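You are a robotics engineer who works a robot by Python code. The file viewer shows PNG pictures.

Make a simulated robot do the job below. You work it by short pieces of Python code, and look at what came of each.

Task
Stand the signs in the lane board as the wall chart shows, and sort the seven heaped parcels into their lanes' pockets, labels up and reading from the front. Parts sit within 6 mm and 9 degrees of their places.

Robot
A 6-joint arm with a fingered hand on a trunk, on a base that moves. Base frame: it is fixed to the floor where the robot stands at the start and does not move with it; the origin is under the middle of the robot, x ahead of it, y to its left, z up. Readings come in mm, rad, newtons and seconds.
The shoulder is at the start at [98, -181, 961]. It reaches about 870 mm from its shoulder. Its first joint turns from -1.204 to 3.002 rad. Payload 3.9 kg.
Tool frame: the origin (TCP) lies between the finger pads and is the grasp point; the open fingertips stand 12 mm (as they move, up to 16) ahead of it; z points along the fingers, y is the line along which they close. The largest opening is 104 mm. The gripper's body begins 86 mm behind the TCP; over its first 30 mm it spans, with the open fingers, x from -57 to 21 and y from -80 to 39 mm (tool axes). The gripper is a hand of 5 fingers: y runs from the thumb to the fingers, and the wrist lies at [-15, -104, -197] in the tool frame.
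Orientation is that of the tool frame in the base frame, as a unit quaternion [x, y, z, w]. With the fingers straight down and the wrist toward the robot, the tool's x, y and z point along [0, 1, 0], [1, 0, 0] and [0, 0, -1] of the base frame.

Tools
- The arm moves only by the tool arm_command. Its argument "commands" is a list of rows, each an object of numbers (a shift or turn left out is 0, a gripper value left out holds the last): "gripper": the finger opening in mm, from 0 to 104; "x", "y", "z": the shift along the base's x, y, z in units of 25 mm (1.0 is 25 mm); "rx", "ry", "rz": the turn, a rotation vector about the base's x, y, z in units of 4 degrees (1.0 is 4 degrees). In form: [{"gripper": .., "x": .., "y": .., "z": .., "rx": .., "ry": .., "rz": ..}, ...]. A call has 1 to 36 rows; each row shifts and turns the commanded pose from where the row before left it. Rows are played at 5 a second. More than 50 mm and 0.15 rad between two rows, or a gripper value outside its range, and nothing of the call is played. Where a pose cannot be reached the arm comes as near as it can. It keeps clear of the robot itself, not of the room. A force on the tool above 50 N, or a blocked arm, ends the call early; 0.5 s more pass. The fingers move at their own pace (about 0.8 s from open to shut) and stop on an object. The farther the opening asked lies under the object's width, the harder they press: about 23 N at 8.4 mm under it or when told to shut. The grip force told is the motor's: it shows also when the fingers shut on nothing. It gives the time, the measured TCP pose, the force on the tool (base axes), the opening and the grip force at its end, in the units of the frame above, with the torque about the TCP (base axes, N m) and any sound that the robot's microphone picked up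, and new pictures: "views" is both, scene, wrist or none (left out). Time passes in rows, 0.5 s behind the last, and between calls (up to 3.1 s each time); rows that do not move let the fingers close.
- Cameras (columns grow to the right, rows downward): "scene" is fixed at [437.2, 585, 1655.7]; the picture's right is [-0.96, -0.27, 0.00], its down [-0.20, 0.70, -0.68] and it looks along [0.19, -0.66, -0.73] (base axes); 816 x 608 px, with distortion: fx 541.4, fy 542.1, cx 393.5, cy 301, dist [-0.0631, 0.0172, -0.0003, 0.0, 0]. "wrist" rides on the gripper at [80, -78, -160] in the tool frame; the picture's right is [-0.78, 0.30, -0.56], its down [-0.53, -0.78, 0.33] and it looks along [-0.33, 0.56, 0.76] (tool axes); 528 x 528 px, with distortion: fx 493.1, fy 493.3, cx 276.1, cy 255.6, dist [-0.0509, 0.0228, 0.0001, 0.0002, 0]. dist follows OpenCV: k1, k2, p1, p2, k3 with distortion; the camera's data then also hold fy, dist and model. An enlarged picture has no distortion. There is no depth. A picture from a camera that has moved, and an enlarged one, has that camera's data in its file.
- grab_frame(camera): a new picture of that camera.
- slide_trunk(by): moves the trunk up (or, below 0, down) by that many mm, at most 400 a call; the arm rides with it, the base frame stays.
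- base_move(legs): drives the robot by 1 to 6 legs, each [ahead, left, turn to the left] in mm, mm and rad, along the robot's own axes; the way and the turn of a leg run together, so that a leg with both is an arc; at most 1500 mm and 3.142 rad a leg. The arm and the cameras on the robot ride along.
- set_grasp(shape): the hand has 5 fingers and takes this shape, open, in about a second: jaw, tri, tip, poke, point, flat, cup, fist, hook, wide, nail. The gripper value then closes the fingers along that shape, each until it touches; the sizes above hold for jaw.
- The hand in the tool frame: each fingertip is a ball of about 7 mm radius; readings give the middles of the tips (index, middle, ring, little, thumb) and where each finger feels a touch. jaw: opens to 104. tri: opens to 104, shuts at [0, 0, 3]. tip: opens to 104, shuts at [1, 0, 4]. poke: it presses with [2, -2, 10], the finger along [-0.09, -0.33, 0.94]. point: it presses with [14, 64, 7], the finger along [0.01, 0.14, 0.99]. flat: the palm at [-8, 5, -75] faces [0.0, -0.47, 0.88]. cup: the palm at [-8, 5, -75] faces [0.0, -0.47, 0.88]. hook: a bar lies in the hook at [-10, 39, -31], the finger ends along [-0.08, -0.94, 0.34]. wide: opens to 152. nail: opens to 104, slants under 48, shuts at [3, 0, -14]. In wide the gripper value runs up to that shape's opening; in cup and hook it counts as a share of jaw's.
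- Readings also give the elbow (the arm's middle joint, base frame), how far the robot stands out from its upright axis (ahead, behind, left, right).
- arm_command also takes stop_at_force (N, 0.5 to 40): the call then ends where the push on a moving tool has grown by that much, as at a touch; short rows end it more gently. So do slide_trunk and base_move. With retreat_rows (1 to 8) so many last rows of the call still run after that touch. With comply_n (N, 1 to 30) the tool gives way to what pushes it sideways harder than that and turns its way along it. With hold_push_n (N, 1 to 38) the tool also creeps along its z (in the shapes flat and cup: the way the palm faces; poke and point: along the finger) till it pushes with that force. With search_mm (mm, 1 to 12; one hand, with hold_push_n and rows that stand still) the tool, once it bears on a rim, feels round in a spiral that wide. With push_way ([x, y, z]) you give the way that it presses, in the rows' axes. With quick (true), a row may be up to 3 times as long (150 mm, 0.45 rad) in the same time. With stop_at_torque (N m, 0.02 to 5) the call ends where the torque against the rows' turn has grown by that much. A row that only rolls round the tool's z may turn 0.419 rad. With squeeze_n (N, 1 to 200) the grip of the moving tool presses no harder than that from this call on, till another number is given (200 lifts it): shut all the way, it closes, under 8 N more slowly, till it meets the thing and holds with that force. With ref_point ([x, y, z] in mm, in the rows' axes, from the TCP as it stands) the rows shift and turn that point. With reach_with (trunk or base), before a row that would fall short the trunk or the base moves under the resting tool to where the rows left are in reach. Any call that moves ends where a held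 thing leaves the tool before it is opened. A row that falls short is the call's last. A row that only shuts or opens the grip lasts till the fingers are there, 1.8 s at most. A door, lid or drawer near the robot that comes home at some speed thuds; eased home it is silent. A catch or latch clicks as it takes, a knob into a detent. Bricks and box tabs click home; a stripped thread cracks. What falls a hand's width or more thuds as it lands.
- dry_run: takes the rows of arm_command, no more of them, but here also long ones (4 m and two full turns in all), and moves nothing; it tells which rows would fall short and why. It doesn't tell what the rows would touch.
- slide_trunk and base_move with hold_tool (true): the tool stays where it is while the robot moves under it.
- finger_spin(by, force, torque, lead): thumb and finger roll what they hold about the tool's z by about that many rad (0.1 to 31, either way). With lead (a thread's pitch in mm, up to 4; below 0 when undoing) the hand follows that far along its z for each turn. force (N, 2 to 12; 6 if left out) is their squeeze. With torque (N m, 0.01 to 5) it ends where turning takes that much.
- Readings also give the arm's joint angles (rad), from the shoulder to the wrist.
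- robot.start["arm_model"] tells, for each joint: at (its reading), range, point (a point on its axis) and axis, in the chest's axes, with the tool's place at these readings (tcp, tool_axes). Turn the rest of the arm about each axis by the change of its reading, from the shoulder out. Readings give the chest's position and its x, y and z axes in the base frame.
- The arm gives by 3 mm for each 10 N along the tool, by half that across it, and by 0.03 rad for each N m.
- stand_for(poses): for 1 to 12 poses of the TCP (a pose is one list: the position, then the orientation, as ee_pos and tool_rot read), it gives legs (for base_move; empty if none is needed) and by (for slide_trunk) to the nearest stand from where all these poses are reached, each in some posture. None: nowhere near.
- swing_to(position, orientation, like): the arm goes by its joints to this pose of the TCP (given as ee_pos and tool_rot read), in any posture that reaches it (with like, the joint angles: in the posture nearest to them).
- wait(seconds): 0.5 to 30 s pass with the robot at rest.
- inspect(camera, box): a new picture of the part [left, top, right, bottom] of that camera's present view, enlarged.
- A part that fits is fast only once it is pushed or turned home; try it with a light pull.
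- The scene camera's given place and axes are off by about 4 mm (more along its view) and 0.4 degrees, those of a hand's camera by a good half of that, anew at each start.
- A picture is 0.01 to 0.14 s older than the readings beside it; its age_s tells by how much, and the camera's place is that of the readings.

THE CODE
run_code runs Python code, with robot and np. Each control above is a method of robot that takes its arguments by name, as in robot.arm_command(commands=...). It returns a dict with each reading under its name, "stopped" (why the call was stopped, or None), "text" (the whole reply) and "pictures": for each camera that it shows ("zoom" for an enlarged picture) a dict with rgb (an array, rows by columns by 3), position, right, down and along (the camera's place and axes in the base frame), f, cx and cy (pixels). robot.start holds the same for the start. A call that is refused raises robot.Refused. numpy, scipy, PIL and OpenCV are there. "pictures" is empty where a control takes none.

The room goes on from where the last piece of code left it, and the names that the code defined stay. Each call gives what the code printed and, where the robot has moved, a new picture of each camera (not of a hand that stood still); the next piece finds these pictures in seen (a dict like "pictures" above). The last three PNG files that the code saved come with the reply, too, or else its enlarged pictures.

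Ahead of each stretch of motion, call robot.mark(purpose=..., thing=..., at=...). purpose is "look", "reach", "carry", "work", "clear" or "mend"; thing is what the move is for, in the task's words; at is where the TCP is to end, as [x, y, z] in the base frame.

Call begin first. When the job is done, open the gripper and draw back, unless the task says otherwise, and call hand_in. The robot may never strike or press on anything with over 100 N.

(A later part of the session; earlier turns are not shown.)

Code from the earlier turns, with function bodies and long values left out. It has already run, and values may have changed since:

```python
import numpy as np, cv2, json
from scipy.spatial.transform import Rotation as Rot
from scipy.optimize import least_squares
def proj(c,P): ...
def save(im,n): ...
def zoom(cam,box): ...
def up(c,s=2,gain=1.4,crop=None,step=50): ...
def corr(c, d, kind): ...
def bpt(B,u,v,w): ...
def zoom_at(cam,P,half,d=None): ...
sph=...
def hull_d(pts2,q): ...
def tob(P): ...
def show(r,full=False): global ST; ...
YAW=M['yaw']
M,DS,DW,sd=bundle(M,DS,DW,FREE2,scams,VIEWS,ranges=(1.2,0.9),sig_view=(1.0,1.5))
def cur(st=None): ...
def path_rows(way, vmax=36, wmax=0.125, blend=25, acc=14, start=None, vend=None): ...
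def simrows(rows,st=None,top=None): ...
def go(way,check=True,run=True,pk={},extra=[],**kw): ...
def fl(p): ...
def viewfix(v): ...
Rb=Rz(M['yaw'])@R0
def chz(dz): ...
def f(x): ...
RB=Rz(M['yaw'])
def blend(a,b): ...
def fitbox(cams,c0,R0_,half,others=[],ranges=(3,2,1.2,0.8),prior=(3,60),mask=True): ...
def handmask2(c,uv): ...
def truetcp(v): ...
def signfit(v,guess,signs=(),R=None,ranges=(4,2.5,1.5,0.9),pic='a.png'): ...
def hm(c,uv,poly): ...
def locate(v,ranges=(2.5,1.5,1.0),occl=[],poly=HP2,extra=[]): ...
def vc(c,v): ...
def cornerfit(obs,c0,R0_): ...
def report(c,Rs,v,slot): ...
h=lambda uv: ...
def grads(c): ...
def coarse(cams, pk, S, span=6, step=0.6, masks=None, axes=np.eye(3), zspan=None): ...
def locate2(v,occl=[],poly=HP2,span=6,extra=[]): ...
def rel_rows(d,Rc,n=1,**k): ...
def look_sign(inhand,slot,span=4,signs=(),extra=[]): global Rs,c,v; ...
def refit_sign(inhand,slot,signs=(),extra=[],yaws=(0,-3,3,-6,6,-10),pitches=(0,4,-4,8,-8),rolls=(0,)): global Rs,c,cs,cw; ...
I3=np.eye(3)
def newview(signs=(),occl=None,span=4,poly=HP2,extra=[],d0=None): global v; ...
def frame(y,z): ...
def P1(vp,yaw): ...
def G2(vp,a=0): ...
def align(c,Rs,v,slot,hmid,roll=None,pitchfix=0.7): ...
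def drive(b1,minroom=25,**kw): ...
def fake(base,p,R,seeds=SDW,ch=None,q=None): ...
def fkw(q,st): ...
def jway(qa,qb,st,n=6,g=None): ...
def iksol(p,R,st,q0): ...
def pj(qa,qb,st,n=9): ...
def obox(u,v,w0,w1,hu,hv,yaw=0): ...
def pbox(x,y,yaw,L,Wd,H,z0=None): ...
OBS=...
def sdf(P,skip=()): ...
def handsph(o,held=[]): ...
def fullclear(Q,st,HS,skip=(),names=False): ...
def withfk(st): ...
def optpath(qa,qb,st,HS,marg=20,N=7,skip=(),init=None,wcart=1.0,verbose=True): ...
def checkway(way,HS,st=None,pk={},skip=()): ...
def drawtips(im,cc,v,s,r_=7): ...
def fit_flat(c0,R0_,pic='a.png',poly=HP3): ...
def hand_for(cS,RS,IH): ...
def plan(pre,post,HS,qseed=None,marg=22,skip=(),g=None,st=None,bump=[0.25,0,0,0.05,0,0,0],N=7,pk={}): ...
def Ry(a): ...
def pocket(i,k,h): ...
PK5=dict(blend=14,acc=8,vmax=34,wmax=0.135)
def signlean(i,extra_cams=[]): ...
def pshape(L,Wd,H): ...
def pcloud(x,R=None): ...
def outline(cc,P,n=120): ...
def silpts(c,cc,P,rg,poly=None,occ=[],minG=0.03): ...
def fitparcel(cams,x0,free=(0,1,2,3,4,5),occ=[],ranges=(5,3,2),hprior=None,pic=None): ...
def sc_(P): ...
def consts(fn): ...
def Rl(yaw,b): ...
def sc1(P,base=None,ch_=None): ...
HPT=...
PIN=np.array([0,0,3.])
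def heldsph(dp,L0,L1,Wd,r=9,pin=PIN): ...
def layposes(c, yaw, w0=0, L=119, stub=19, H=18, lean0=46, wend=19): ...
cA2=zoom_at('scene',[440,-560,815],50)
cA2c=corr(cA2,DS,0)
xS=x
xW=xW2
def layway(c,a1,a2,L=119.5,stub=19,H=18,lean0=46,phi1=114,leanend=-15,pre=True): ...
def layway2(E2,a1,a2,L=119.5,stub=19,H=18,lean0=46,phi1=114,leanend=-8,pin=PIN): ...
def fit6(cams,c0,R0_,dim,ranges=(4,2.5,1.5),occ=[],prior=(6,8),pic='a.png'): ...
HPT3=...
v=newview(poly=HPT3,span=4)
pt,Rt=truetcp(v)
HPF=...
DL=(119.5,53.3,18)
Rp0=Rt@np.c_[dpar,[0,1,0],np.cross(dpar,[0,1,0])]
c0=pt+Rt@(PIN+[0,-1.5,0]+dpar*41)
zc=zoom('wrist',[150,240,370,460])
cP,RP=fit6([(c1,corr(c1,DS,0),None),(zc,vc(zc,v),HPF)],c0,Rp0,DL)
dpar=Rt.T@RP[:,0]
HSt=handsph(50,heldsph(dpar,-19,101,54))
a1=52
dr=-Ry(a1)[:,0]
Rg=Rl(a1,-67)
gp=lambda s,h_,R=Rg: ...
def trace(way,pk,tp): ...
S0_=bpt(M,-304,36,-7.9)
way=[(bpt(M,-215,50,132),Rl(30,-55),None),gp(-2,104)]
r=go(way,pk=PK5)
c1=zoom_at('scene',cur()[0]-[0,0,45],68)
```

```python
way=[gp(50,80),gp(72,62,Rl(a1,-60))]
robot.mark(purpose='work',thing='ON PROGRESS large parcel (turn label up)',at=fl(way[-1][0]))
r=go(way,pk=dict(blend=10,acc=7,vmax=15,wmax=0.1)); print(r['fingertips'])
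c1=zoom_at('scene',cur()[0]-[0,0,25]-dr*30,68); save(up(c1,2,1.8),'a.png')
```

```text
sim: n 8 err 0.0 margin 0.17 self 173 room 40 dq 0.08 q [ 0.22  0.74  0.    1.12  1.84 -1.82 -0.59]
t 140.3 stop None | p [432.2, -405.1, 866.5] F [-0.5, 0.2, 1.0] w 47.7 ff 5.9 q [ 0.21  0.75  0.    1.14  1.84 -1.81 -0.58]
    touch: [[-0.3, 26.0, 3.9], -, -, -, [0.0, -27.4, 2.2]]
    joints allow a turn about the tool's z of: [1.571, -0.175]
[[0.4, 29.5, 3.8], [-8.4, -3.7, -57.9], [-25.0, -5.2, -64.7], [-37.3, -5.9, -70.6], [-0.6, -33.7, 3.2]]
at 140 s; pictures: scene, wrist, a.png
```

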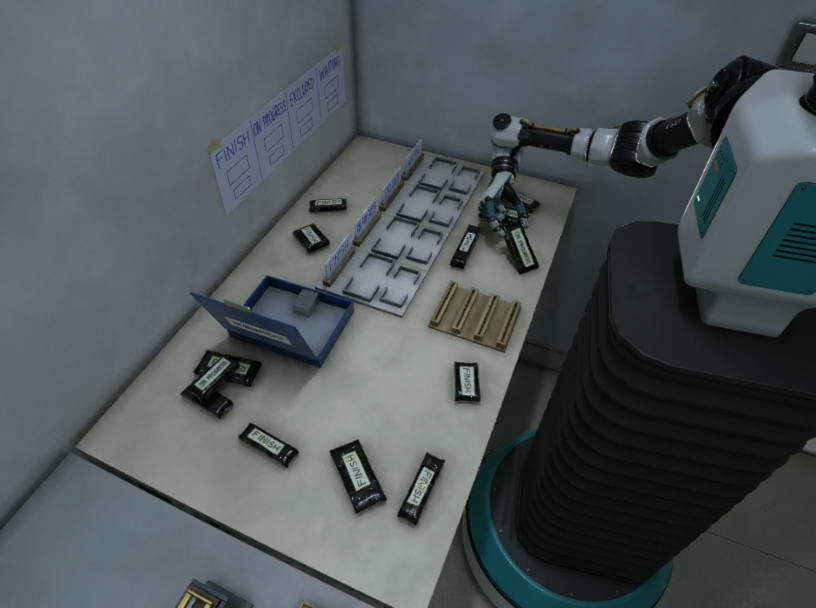

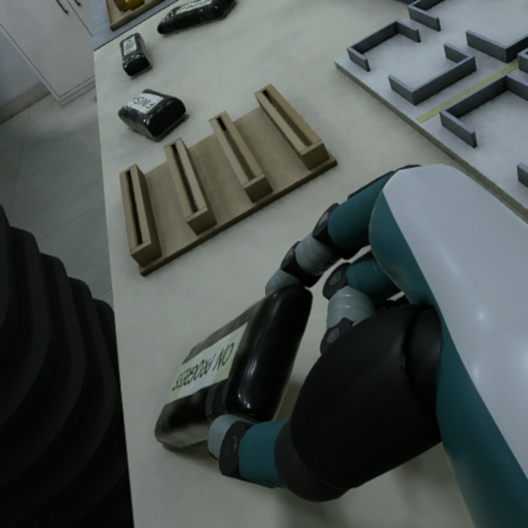

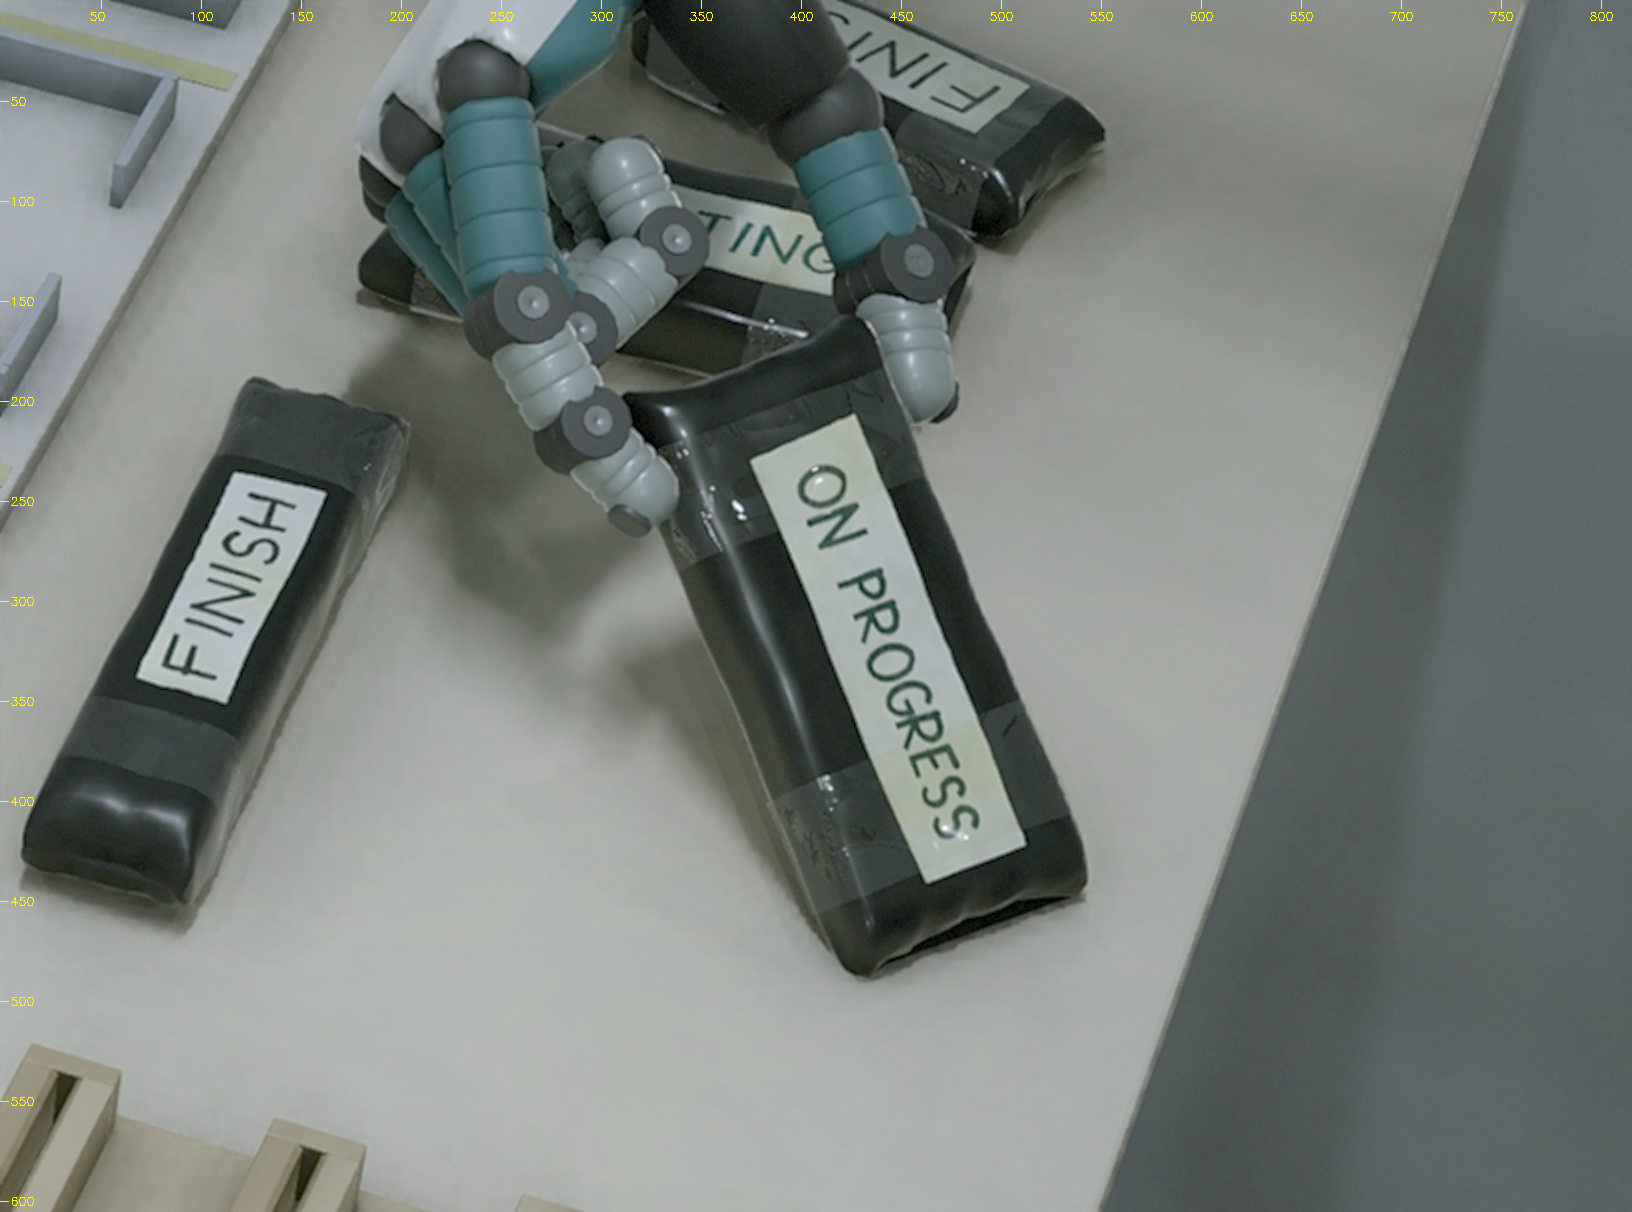

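```python
HPT4=np.array([[145,440],[190,340],[265,275],[330,190],[400,160],[450,158],[528,215],[528,528],[330,528],[210,490]],np.float32)
v=newview(poly=HPT4,span=6,d0=np.array([-2,0,5,0,0,0.])); fx=viewfix(v); print(fx)
pin0=cur()[0]+cur()[1]@PIN; print(tob(pin0))
def hp_(u,v_,h_,yaw,lean): R=Rl(yaw,lean); return (bpt(M,u,v_,-7.9+h_)-R@PIN,R,None)
way=[hp_(-232,-10,42,64,-44),hp_(-217,2,24,82,-27),hp_(-213,10,12,97,-14)]
Q=checkway(way,handsph(50),pk=PK5,skip=('table',)); go(way,pk=dict(blend=10,acc=7,vmax=20,wmax=0.13),run=False)
```

```text
coarse [-0.6  1.2 -3. ] 0.96 504 view [-2.8  0.9  2.1  0.8 -1.3 -0.1] 1084 0.13
[ 2.8 -0.9 -2.1]
[-246.1   -9.3   54.1]
check: rows 12 ikerr 0.0 dq 0.09 margin 0.13 min clear 17 to s3 (sphere 4, halfrow 16) self 121
sim: n 11 err 0.0 margin 0.13 self 121 room 41 dq 0.10 q [ 0.21  0.55  0.    1.5   1.22 -1.87 -1.34]
NOT RUN: every row is in reach
at 140 s; pictures: scene, wrist, 462_zoom.png, 463_zoom.png, 464_zoom.png
```

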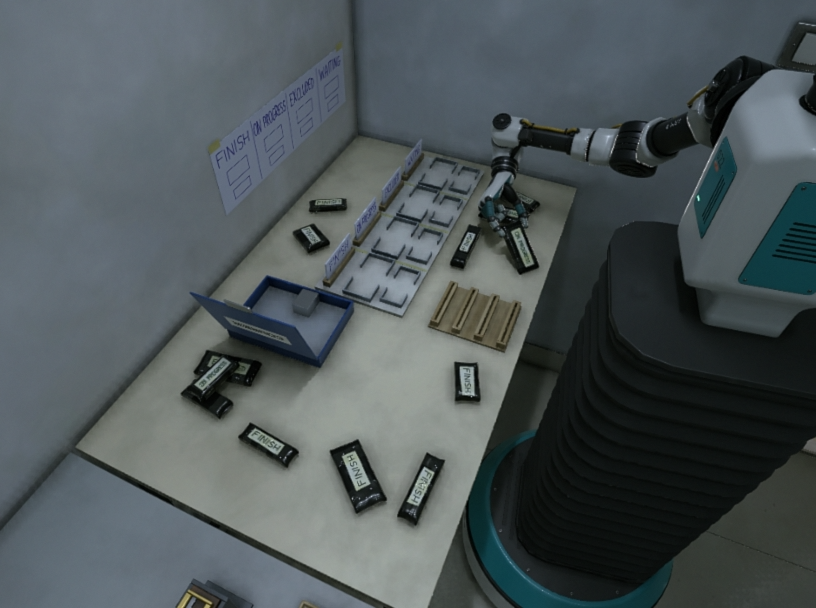

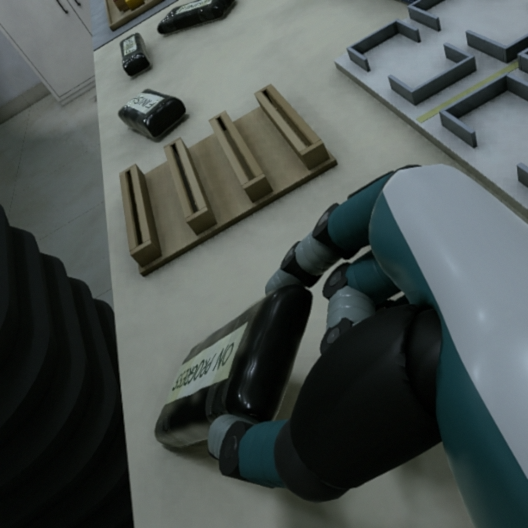

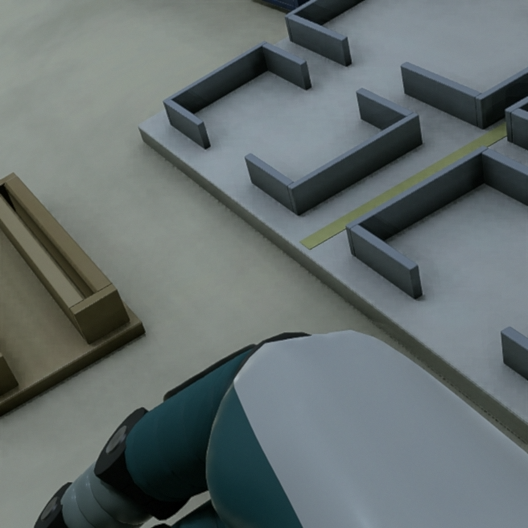

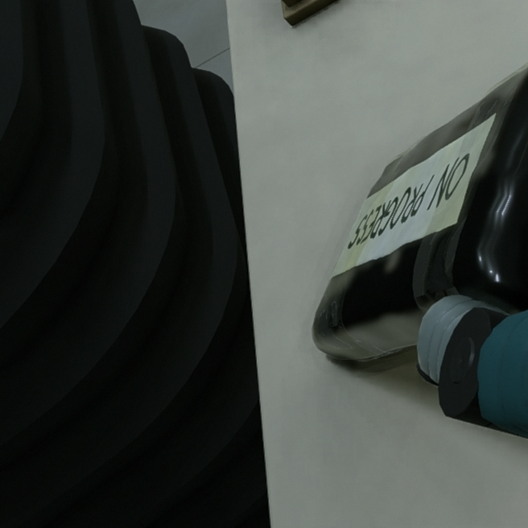

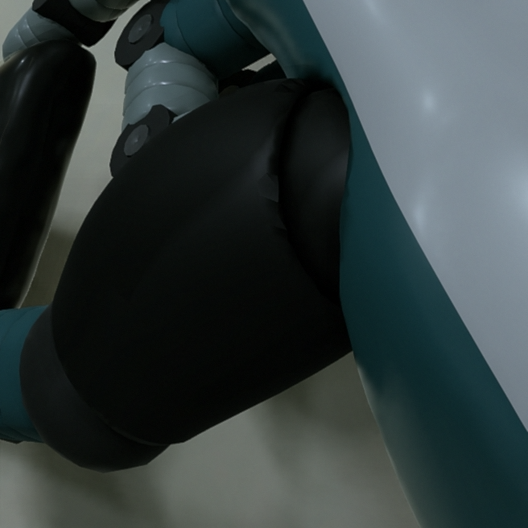

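```python
way=[hp_(-232,-10,42,64,-44),hp_(-217,2,24,82,-27),hp_(-213,10,9,97,-14)]
robot.mark(purpose='work',thing='ON PROGRESS large parcel (turn label up)',at=fl(way[-1][0]))
r=go(way,pk=dict(blend=10,acc=7,vmax=20,wmax=0.13,vend=5),extra=[{},{}]); print(r['fingertips'])
c1=zoom_at('scene',bpt(M,-250,5,5),68); save(up(c1,1,1.8),'a.png')
```

```text
sim: n 14 err 0.0 margin 0.13 self 120 room 41 dq 0.09 q [ 0.21  0.54  0.    1.49  1.21 -1.87 -1.35]
t 143.2 stop None | p [466.5, -388.2, 816.8] F [-0.9, -0.5, 3.0] w 47.7 ff 6.0 q [ 0.2   0.55  0.    1.5   1.22 -1.87 -1.34]
    mean force: [0.1, -0.15, 2.88]
    touch: [[-0.2, 25.2, 4.4], -, -, -, [0.1, -28.7, 3.1]]
    joints allow a turn about the tool's z of: [3.316, -0.175]
[[0.4, 29.5, 3.8], [-8.4, -3.7, -57.9], [-25.0, -5.2, -64.7], [-37.3, -5.9, -70.6], [-0.6, -33.7, 3.2]]
at 143 s; pictures: scene, wrist, a.png
```

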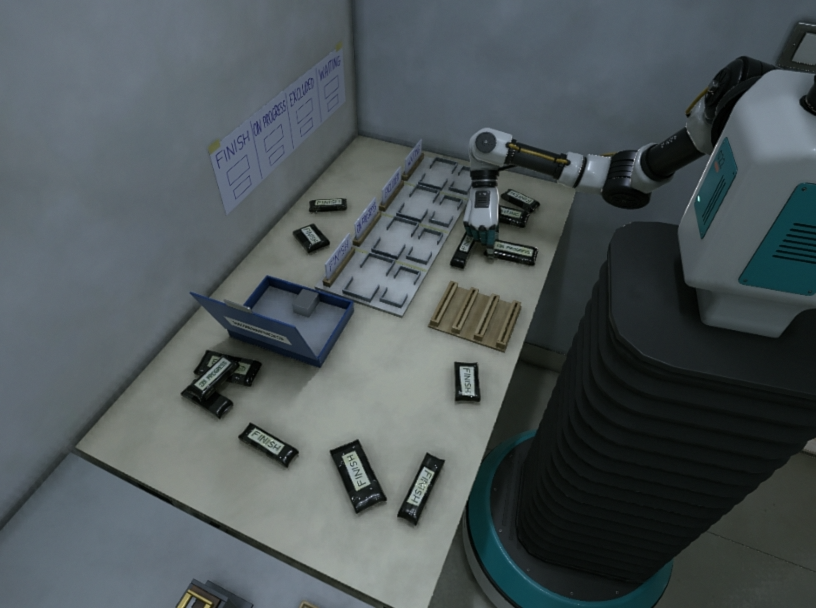

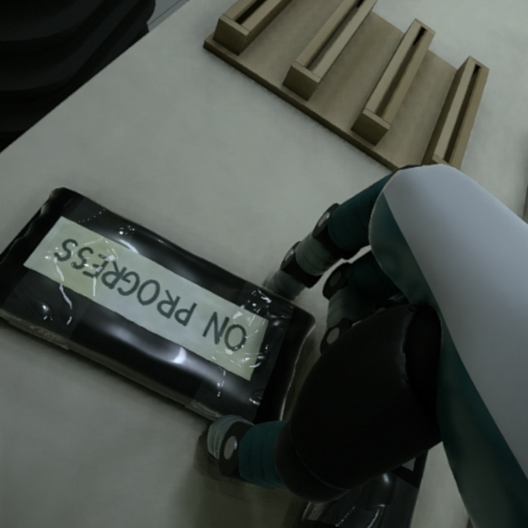

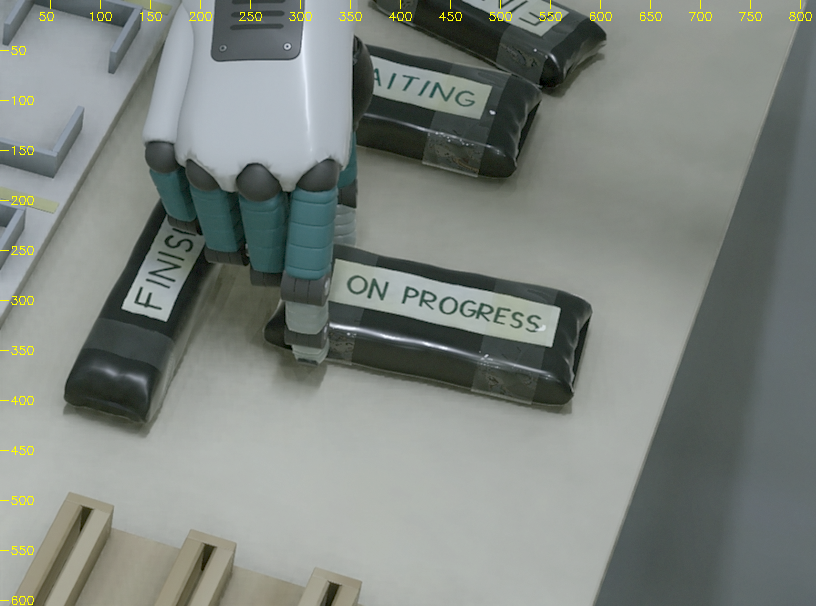

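```python
OBS['heapA']=pbox(*xW[:6]); OBS['fS']=pbox(*xS[:6]); OBS['opL']=obox(-253,5,-7.9,11,60,27,7)
def grasp_pose(x,up_dir_deg,hc=None):
    # x: fitted parcel; up_dir_deg: base heading of the tool's y (the text's up)
    R=Ry(up_dir_deg-YAW); return np.r_[x[:2],x[6]+(hc or x[5]/2+1)]-R@PIN,R
GWp,RW=grasp_pose(xW,xW[2]-90)
p,R=cur(); FX=np.array([2.8,0,-1.5])
pre=[(p+[0,0,42],R,72)]; post=[(GWp+FX+[0,0,48],RW,74)]
way=plan(pre,post,handsph(74),marg=30,pk=PK5,bump=[0.1,0,0,0.05,0,0,0],g=74,skip=())
trace(way,PK5,PIN); go(way,pk=PK5,run=False)
```

```text
opt cost 3.7 min clear mid 30 self 83 len 165 [[-190.0, 0.0, 68.0], [-188.0, -29.0, 77.0], [-189.0, -56.0, 78.0], [-191.0, -81.0, 70.0], [-195.0, -106.0, 60.0]]
check: rows 30 ikerr 0.0 dq 0.12 margin 0.11 min clear 1 to table (sphere 1, halfrow 0) self 83
[-213.   11.   14.] [-213.   11.   11.] 72.0
[-213.   11.   29.] [-213.   11.   26.] 72.0
[-210.    9.   49.] [-210.    9.   46.] 74.0
[-203.    6.   57.] [-203.    5.   54.] 74.0
[-195.    2.   64.] [-196.    2.   61.] 74.0
[-190.   -2.   69.] [-191.   -3.   66.] 74.0
[-189.   -8.   71.] [-190.   -9.   68.] 74.0
[-188.  -14.   73.] [-189.  -15.   71.] 74.0
[-187.  -20.   75.] [-188.  -20.   73.] 74.0
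[-187.  -26.   76.] [-189.  -27.   74.] 74.0
[-188.  -32.   78.] [-189.  -33.   75.] 74.0
[-188.  -38.   79.] [-189.  -38.   76.] 74.0
[-188.  -43.   79.] [-190.  -44.   76.] 74.0
[-189.  -49.   78.] [-191.  -49.   76.] 74.0
[-189.  -54.   78.] [-191.  -55.   76.] 74.0
[-190.  -59.   77.] [-191.  -60.   75.] 74.0
[-190.  -64.   76.] [-192.  -64.   73.] 74.0
[-190.  -69.   75.] [-192.  -69.   72.] 74.0
[-190.  -74.   73.] [-192.  -74.   71.] 74.0
[-191.  -79.   71.] [-192.  -79.   68.] 74.0
[-191.  -85.   69.] [-192.  -84.   67.] 74.0
[-191.  -90.   68.] [-192.  -89.   65.] 74.0
[-192.  -95.   65.] [-193.  -94.   62.] 74.0
[-193. -100.   62.] [-194.  -99.   59.] 74.0
[-194. -105.   60.] [-195. -105.   57.] 74.0
[-196. -110.   57.] [-197. -110.   54.] 74.0
[-199. -115.   54.] [-199. -115.   51.] 74.0
[-201. -118.   53.] [-201. -118.   50.] 74.0
[-202. -121.   52.] [-202. -121.   49.] 74.0
[-203. -122.   51.] [-203. -122.   48.] 74.0
sim: n 30 err 0.0 margin 0.11 self 81 room 56 dq 0.12 q [-0.03  0.41  0.    1.8  -0.24 -1.83  1.63]
NOT RUN: every row is in reach
at 143 s; pictures: scene, wrist
```

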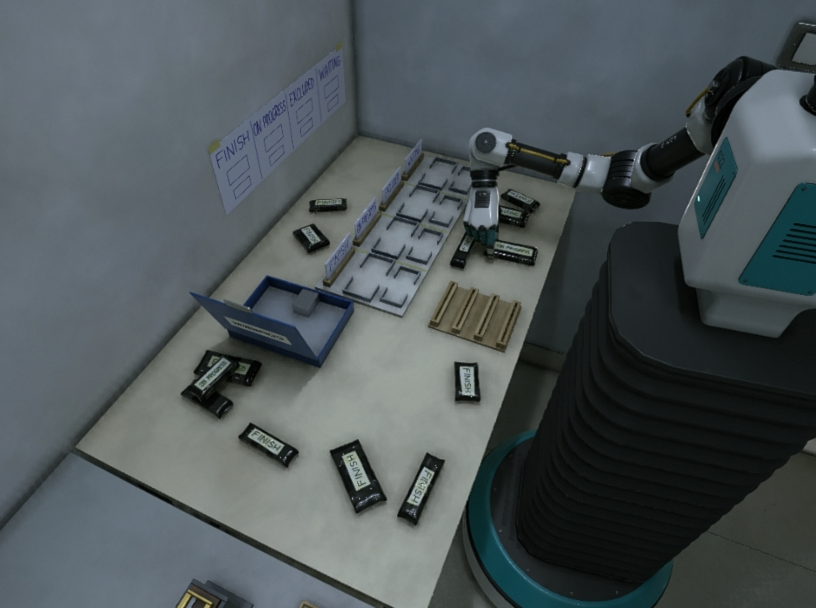

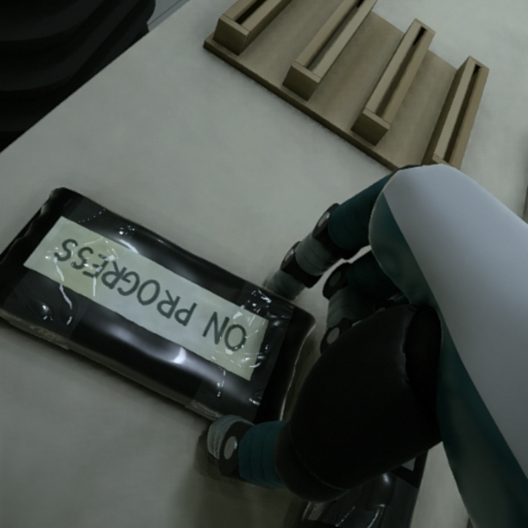

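```python
def go2(way,first=[],pk={},extra=[],**kw):
    rows=first+path_rows(way,**pk)+extra
    w=simrows(rows); d=robot.dry_run(commands=rows[:36])['text'].split('\n')[0]
    if 'would fall short' in d or w[3]<0: print('NOT RUN:',d); return None
    while len(rows)>36:
        r=show(robot.arm_command(commands=rows[:30],**kw)); rows=rows[30:]
        if r['stopped']: return r
    return show(robot.arm_command(commands=rows,**kw))
robot.mark(purpose='reach',thing='WAITING large parcel',at=fl(way[-1][0]))
r=go2(way,first=[dict(gripper=72)],pk=dict(PK5,wmax=0.145))
v=newview(poly=HPT,span=5,d0=np.array([-2.8,0,1.5,0,0,0.])); print(viewfix(v))
zc=zoom_at('wrist',np.r_[xW[:2],812]+viewfix(v),170); zcc=vc(zc,v)
x,res_,n,ims=fitparcel([(cA2,cA2c,None),(zc,zcc,HPT)],xW,free=(0,1,2,3,4,5),ranges=(3,2,1.5),pic='a.png'); print(x,res_,n)
```

```text
sim: n 29 err 0.0 margin 0.11 self 81 room 48 dq 0.13 q [-0.03  0.41  0.    1.8  -0.24 -1.83  1.63]
t 150.7 stop None | p [457.3, -521.9, 861.2] F [-0.5, 0.2, -0.3] w 75.6 ff 0.0 q [-0.03  0.41  0.    1.81 -0.24 -1.84  1.63]
    joints allow a turn about the tool's z of: [0.349, -1.396]
coarse [-0.  -1.  -0.5] 0.97 128 view [-3.1 -0.7  1.7  0.   0.4  1.1] 125 0.12
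[ 3.1  0.7 -1.7]
[ 453.8 -521.4   -5.8  118.3   51.8   17.4  803. ] 0.43 202
at 151 s; pictures: scene, wrist, a.png
```

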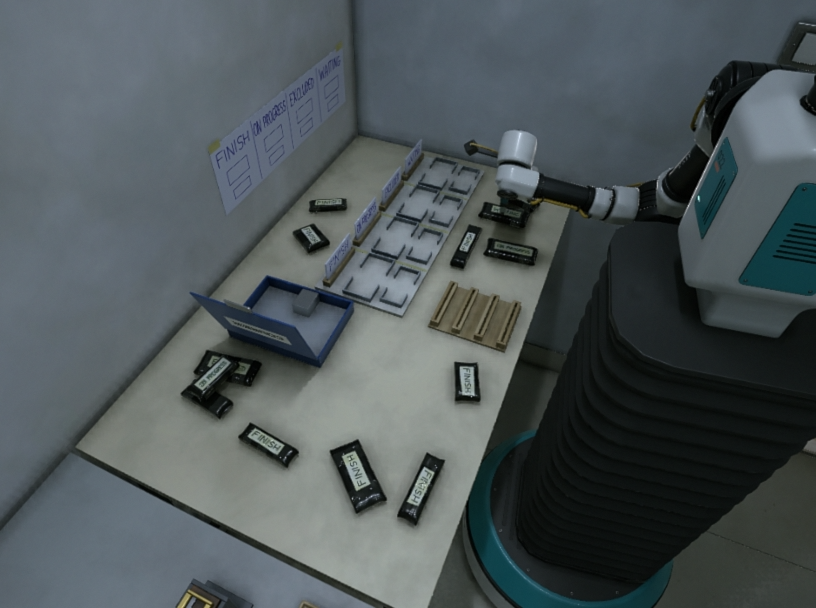

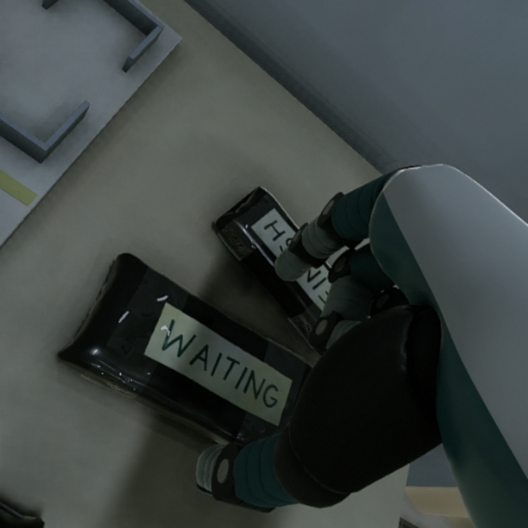

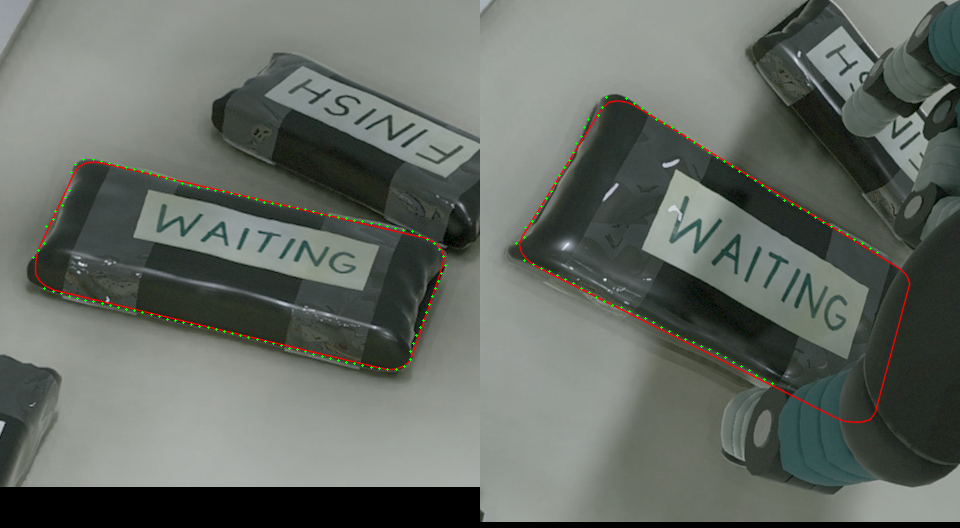

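```python
xW=x; GWp,RW=grasp_pose(xW,xW[2]-90,10.5); G=GWp+viewfix(v)
robot.mark(purpose='reach',thing='WAITING large parcel',at=fl(G))
r=go2([(G,RW,69)],pk=dict(acc=7,vmax=20,vend=4),extra=[dict(gripper=0),{}],squeeze_n=6); print(r['fingertips'])
```

```text
sim: n 8 err 0.0 margin 0.19 self 64 room 52 dq 0.04 q [-0.04  0.36  0.    1.67 -0.28 -1.7   1.66]
t 154.2 stop None | p [456.4, -518.0, 813.5] F [0.6, 0.6, 0.3] w 48.4 ff 5.4 q [-0.04  0.36  0.    1.68 -0.29 -1.71  1.66]
    mean force: [-0.01, -0.32, -0.09]
    touch: [[-0.1, 25.0, 4.0], -, -, -, [0.3, -28.7, 3.7]]
    joints allow a turn about the tool's z of: [0.524, -3.665]
[[0.1, 30.0, 3.3], [-9.1, -4.3, -53.6], [-25.2, -7.0, -61.3], [-35.9, -8.3, -67.2], [0.3, -33.6, 3.1]]
at 154 s; pictures: scene, wrist
```

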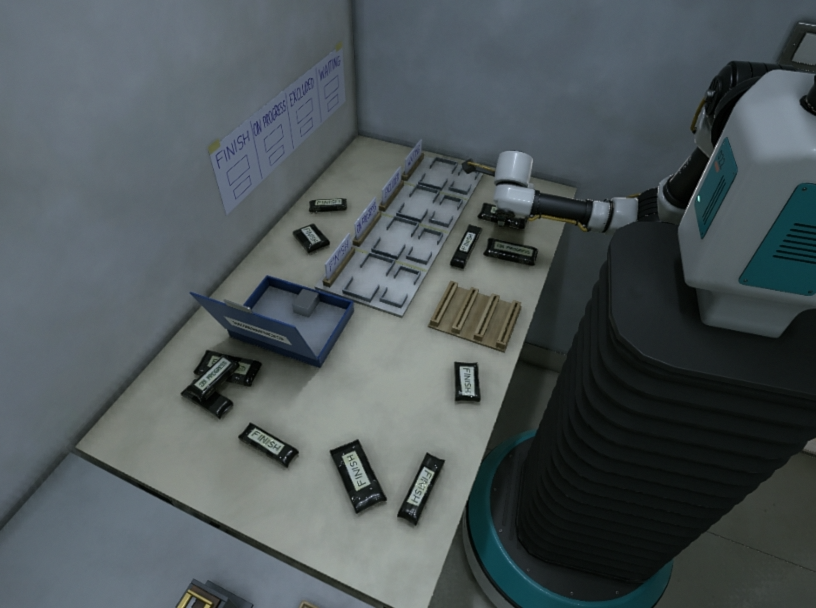

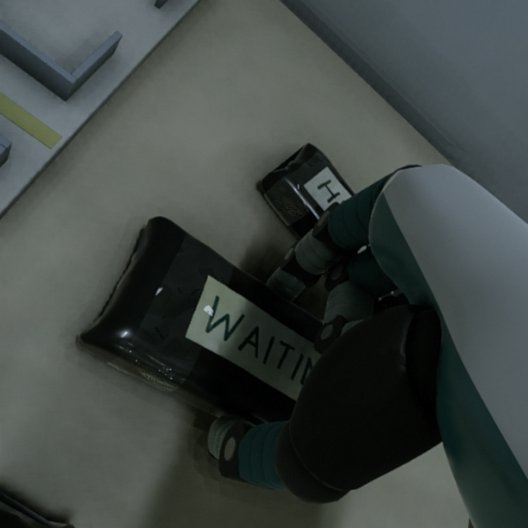

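```python
def heldbox(L,Wd,H,c=(0,-1.5,4.5)):
    r=H/2; return [(c[0]+x,c[1]+y,c[2],r) for x in np.linspace(-L/2+r,L/2-r,5) for y in(-Wd/2+r,0,Wd/2-r)]
HL=handsph(50,heldbox(120,54,18))
for k in('heapA',): OBS.pop(k,None)
def tohover(i,k,HS,lift=45,hov=33,marg=25,R=Rb,pk=PK5,bump=[0.1,0,0,0.05,0,0,0],skip=()):
    p,R_=cur(); T=pocket(i,k,hov)-R@PIN+FX+R@[0,1.5,0]
    return plan([(p+[0,0,lift],R_,None)],[(T+[0,0,18],R,None),(T,R,None)],HS,marg=marg,pk=pk,bump=bump,skip=skip)
way=tohover(3,'L',HL); trace(way,PK5,PIN); go(way,pk=PK5,run=False)
```

```text
opt cost 2.3 min clear mid 25 self 80 len 236 [[-162.0, -132.0, 53.0], [-112.0, -150.0, 56.0], [-70.0, -168.0, 56.0], [-36.0, -187.0, 55.0], [-8.0, -204.0, 53.0]]
check: rows 17 ikerr 0.0 dq 0.22 margin 0.19 min clear -3 to table (sphere 31, halfrow 0) self 63
[-204. -119.   10.] [-204. -119.    7.] 
[-204. -119.   25.] [-204. -119.   22.] 
[-199. -121.   46.] [-199. -121.   43.] 
[-180. -126.   50.] [-180. -126.   47.] 
[-160. -132.   53.] [-161. -132.   50.] 
[-142. -139.   54.] [-142. -139.   51.] 
[-124. -145.   56.] [-124. -145.   53.] 
[-107. -152.   56.] [-107. -152.   53.] 
[ -90. -159.   56.] [ -91. -159.   53.] 
[ -74. -167.   56.] [ -74. -167.   53.] 
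[ -57. -175.   56.] [ -58. -175.   53.] 
[ -41. -184.   55.] [ -41. -184.   52.] 
[ -24. -194.   54.] [ -25. -194.   51.] 
[  -9. -204.   53.] [  -9. -204.   50.] 
[   3. -211.   52.] [   3. -211.   49.] 
[   9. -215.   42.] [   9. -215.   39.] 
[   9. -215.   34.] [   9. -215.   31.] 
sim: n 17 err 0.0 margin 0.20 self 64 room 58 dq 0.21 q [ 0.6   0.65  0.    0.8   0.74 -0.9  -0.36]
NOT RUN: every row is in reach
at 154 s; pictures: scene, wrist
```

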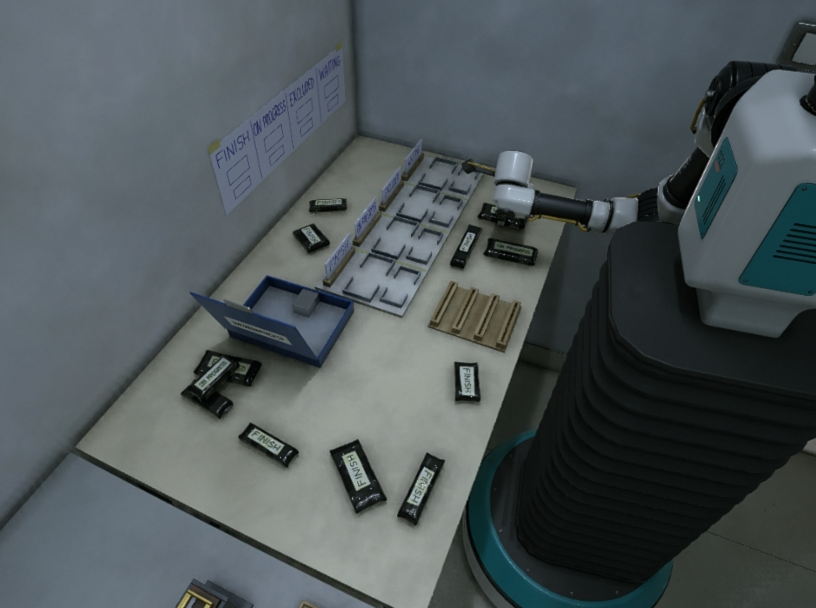

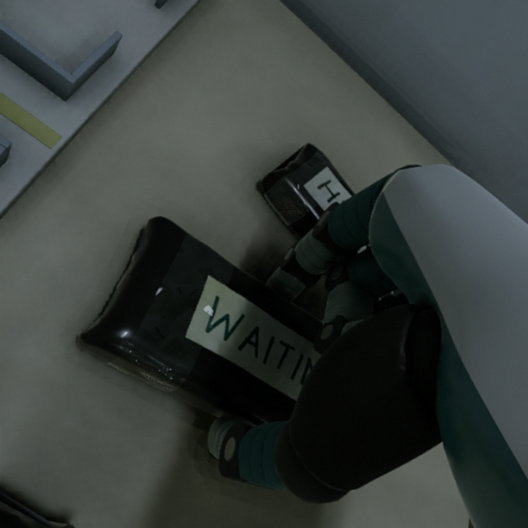

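```python
robot.mark(purpose='carry',thing='WAITING large parcel',at=fl(pocket(3,'L',13)))
r=go(way,pk=PK5); print(r['fingertips'])
HPH=np.array([[262,275],[300,228],[340,185],[400,160],[450,158],[528,215],[528,528],[330,528],[225,490],[200,445],[215,410],[280,418],[300,370],[305,325],[322,300],[285,305]],np.float32)
RIN=np.array([[-1,0,0],[0,1,0],[0,0,-1.]])  # parcel axes (reading, text up, label normal) in the tool frame
def hovercheck(i,k,dim,cin=(0,-1.5,4.5),Rin=RIN,signs=(),extra_occ=[]):
    global v
    v=newview(occl=(np.array(cin,float),Rin,np.array(dim)/2+3),poly=HPH,span=4); pt,Rt=truetcp(v)
    c0=pt+Rt@np.array(cin,float); R0_=Rt@Rin
    zc=zoom('wrist',[40,160,380,500]); cs=zoom_at('scene',c0,50)
    hand=[pt+(np.array(t)+sph*9)@Rt.T for t in (ST['fingertips'][0],ST['fingertips'][4])]
    cP,RP=fit6([(cs,corr(cs,DS,0),None),(zc,vc(zc,v),HPH)],c0,R0_,dim,ranges=(3,2,1.3),occ=hand,prior=(2,4))
    Rt_=RB@np.array([[0,1,0],[-1,0,0],[0,0,1.]]); d=RB.T@(cP-pocket(i,k,dim[2]/2)); e=np.degrees(RB.T@Rot.from_matrix(RP@Rt_.T).as_rotvec())
    print('fix',viewfix(v).round(1),'offset uvw',d.round(1),'rot about u,v,w',e.round(1),'in hand',(Rt.T@(cP-pt)).round(1)); return cP,RP,Rt_
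cP,RP,Rt_=hovercheck(3,'L',DL)
```

```text
sim: n 17 err 0.0 margin 0.20 self 64 room 58 dq 0.21 q [ 0.6   0.65  0.    0.8   0.74 -0.9  -0.36]
t 159.0 stop None | p [655.2, -643.8, 845.6] F [0.4, -0.5, 0.0] w 47.5 ff 6.1 q [ 0.58  0.66  0.    0.85  0.73 -0.91 -0.32]
    touch: [[1.4, 25.4, 4.0], -, -, -, [-1.1, -28.3, 4.2]]
    joints allow a turn about the tool's z of: [1.396, -0.175]
[[1.0, 29.6, 4.1], [-8.4, -2.8, -57.6], [-24.7, -3.9, -66.0], [-36.6, -5.1, -70.4], [-0.5, -35.3, 3.8]]
coarse [-1.2  3.2  0.8] 0.92 443 view [-4.2  2.7  2.2  0.5  0.2 -0.4] 423 0.12
fit6 [-0.9  2.7  1.3  1.4  0.2  0.7] 0.3 112
fix [ 4.2 -2.7 -2.2] offset uvw [-1.7  5.5 24.7] rot about u,v,w [1.6 0.5 0.5] in hand [ 2.5 -2.8  3.2]
at 159 s; pictures: scene, wrist, a.png
```

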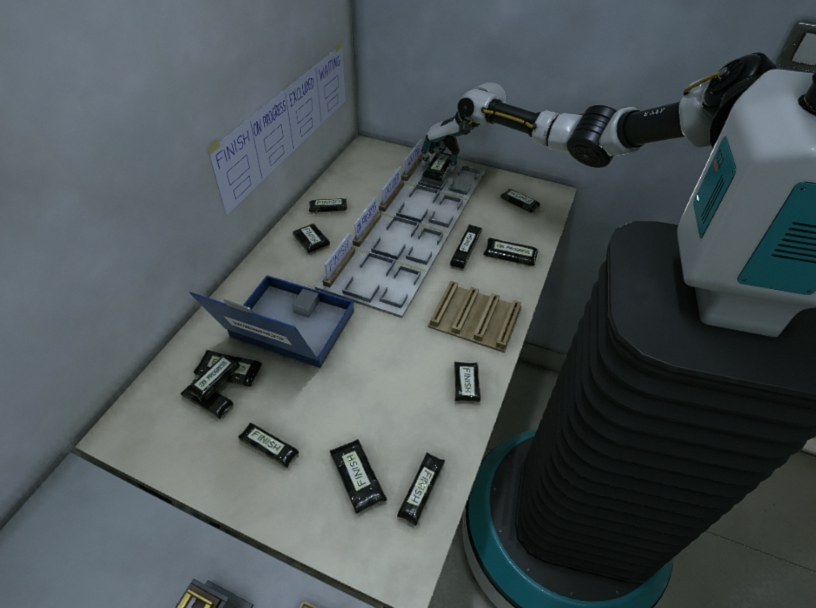

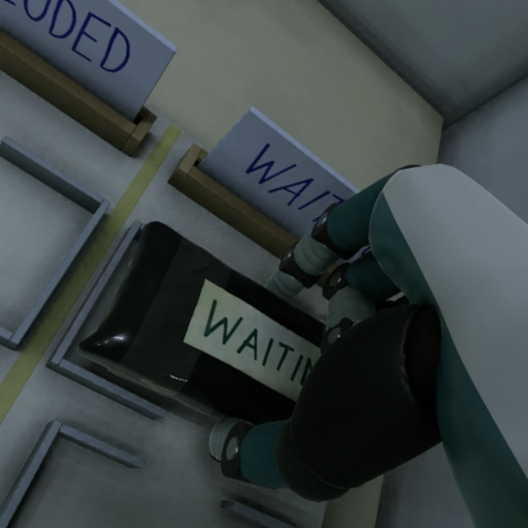

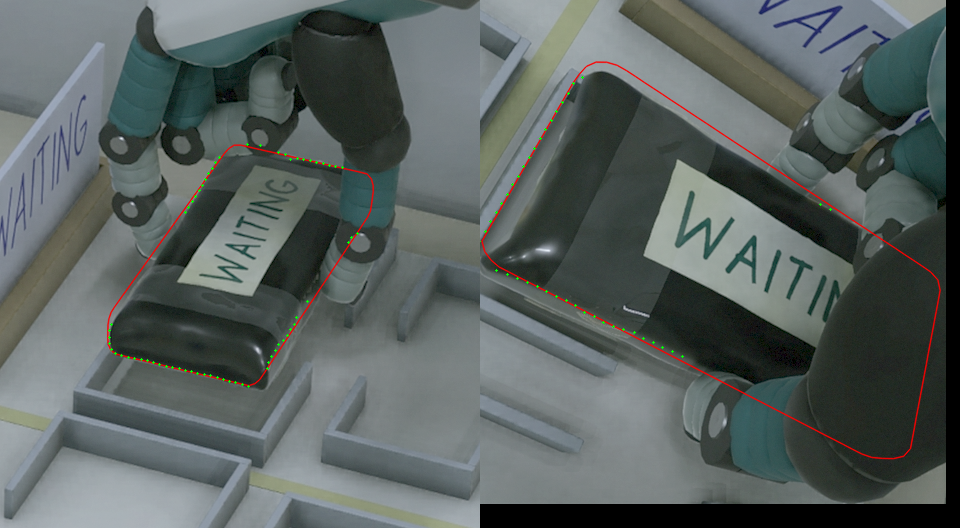

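```python
def hovercheck(i,k,dim,cin=(0,-3.5,3.5),Rin=RIN,new=True,ranges=(4,3,2,1.3)):
    global v
    if new: v=newview(occl=(np.array(cin,float),Rin,np.array(dim)/2+3),poly=HPH,span=4)
    pt,Rt=truetcp(v); c0=pt+Rt@np.array(cin,float); R0_=Rt@Rin
    zc=zoom('wrist',[40,160,380,500]); cs=zoom_at('scene',c0,50)
    hand=[pt+(np.array(t)+sph*9)@Rt.T for t in (ST['fingertips'][0],ST['fingertips'][4])]
    cP,RP=fit6([(cs,corr(cs,DS,0),None),(zc,vc(zc,v),HPH)],c0,R0_,dim,ranges=ranges,occ=hand,prior=(2,4))
    Rt_=RB@np.array([[0,1,0],[-1,0,0],[0,0,1.]]); d=RB.T@(cP-pocket(i,k,dim[2]/2)); e=np.degrees(RB.T@Rot.from_matrix(RP@Rt_.T).as_rotvec())
    print('fix',viewfix(v).round(1),'offset uvw',d.round(1),'rot about u,v,w',e.round(1),'in hand',(Rt.T@(cP-pt)).round(1)); return cP,RP,Rt_
cP,RP,Rt_=hovercheck(3,'L',(119,52.5,18),cin=(2,-4.5,3.5),new=False)
```

```text
fit6 [ 1.5  0.4 -0.3  2.1  4.6  1.8] 0.47 139
fix [ 4.2 -2.7 -2.2] offset uvw [-2.   5.6 24.1] rot about u,v,w [1.6 4.9 1.6] in hand [ 2.7 -3.1  3.8]
at 159 s; pictures: a.png
```

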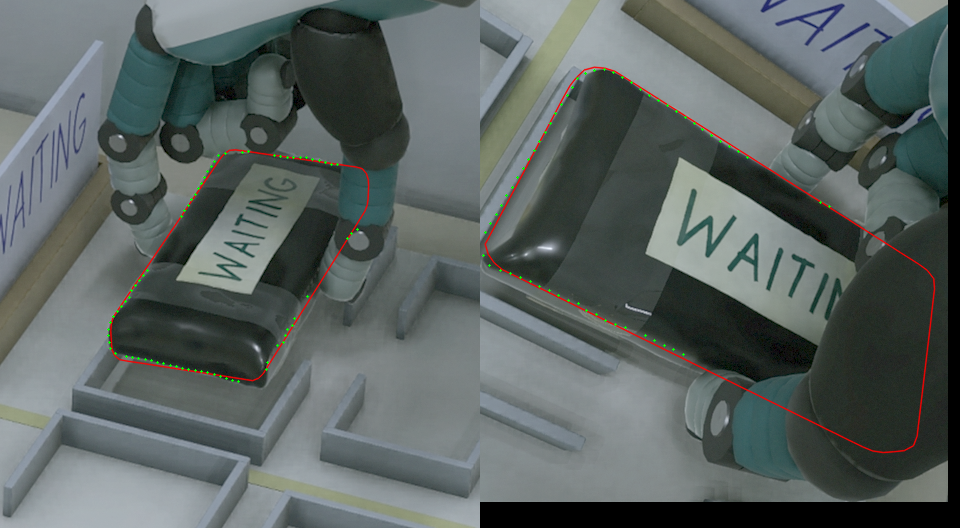

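```python
def lower(d,rot=(0,0,0),first=8,press=0.8,**kw):
    # d: measured offset (u,v,w) of the parcel from its place, rot: its turn (deg about u,v,w)
    Rc=Rot.from_rotvec(-RB@np.radians(rot)).as_matrix(); lat=-RB@[d[0],d[1],0]; rest=d[2]-first+press; n=int(np.ceil(rest/5))
    rows=rel_rows(lat+[0,0,-first],Rc,2)+rel_rows([0,0,-rest],I3,n)+[{},{}]; z0=cur()[0][2]
    r=show(robot.arm_command(commands=rows,stop_at_force=4,**kw)); print('went down %.1f of %.1f'%(z0-r['ee_pos'][2],d[2])); return r
r=lower((-1.9,5.4,24.4),(1.3,0,1.0))
c1=zoom_at('scene',pocket(3,'L',10),50); save(up(c1,1,1.8),'a.png')
```

```text
t 160.8 stop None | p [655.5, -650.7, 822.5] F [-0.2, 0.4, 2.4] w 49.2 ff 6.1 q [ 0.67  0.62  0.    0.65  0.72 -0.82 -0.42]
    mean force: [-0.17, 0.44, 3.15]
    touch: [[0.2, 25.5, 3.3], -, -, -, [1.2, -28.9, 3.2]]
    joints allow a turn about the tool's z of: [1.222, 0.0]
went down 23.1 of 24.4
at 161 s; pictures: scene, wrist, a.png
```

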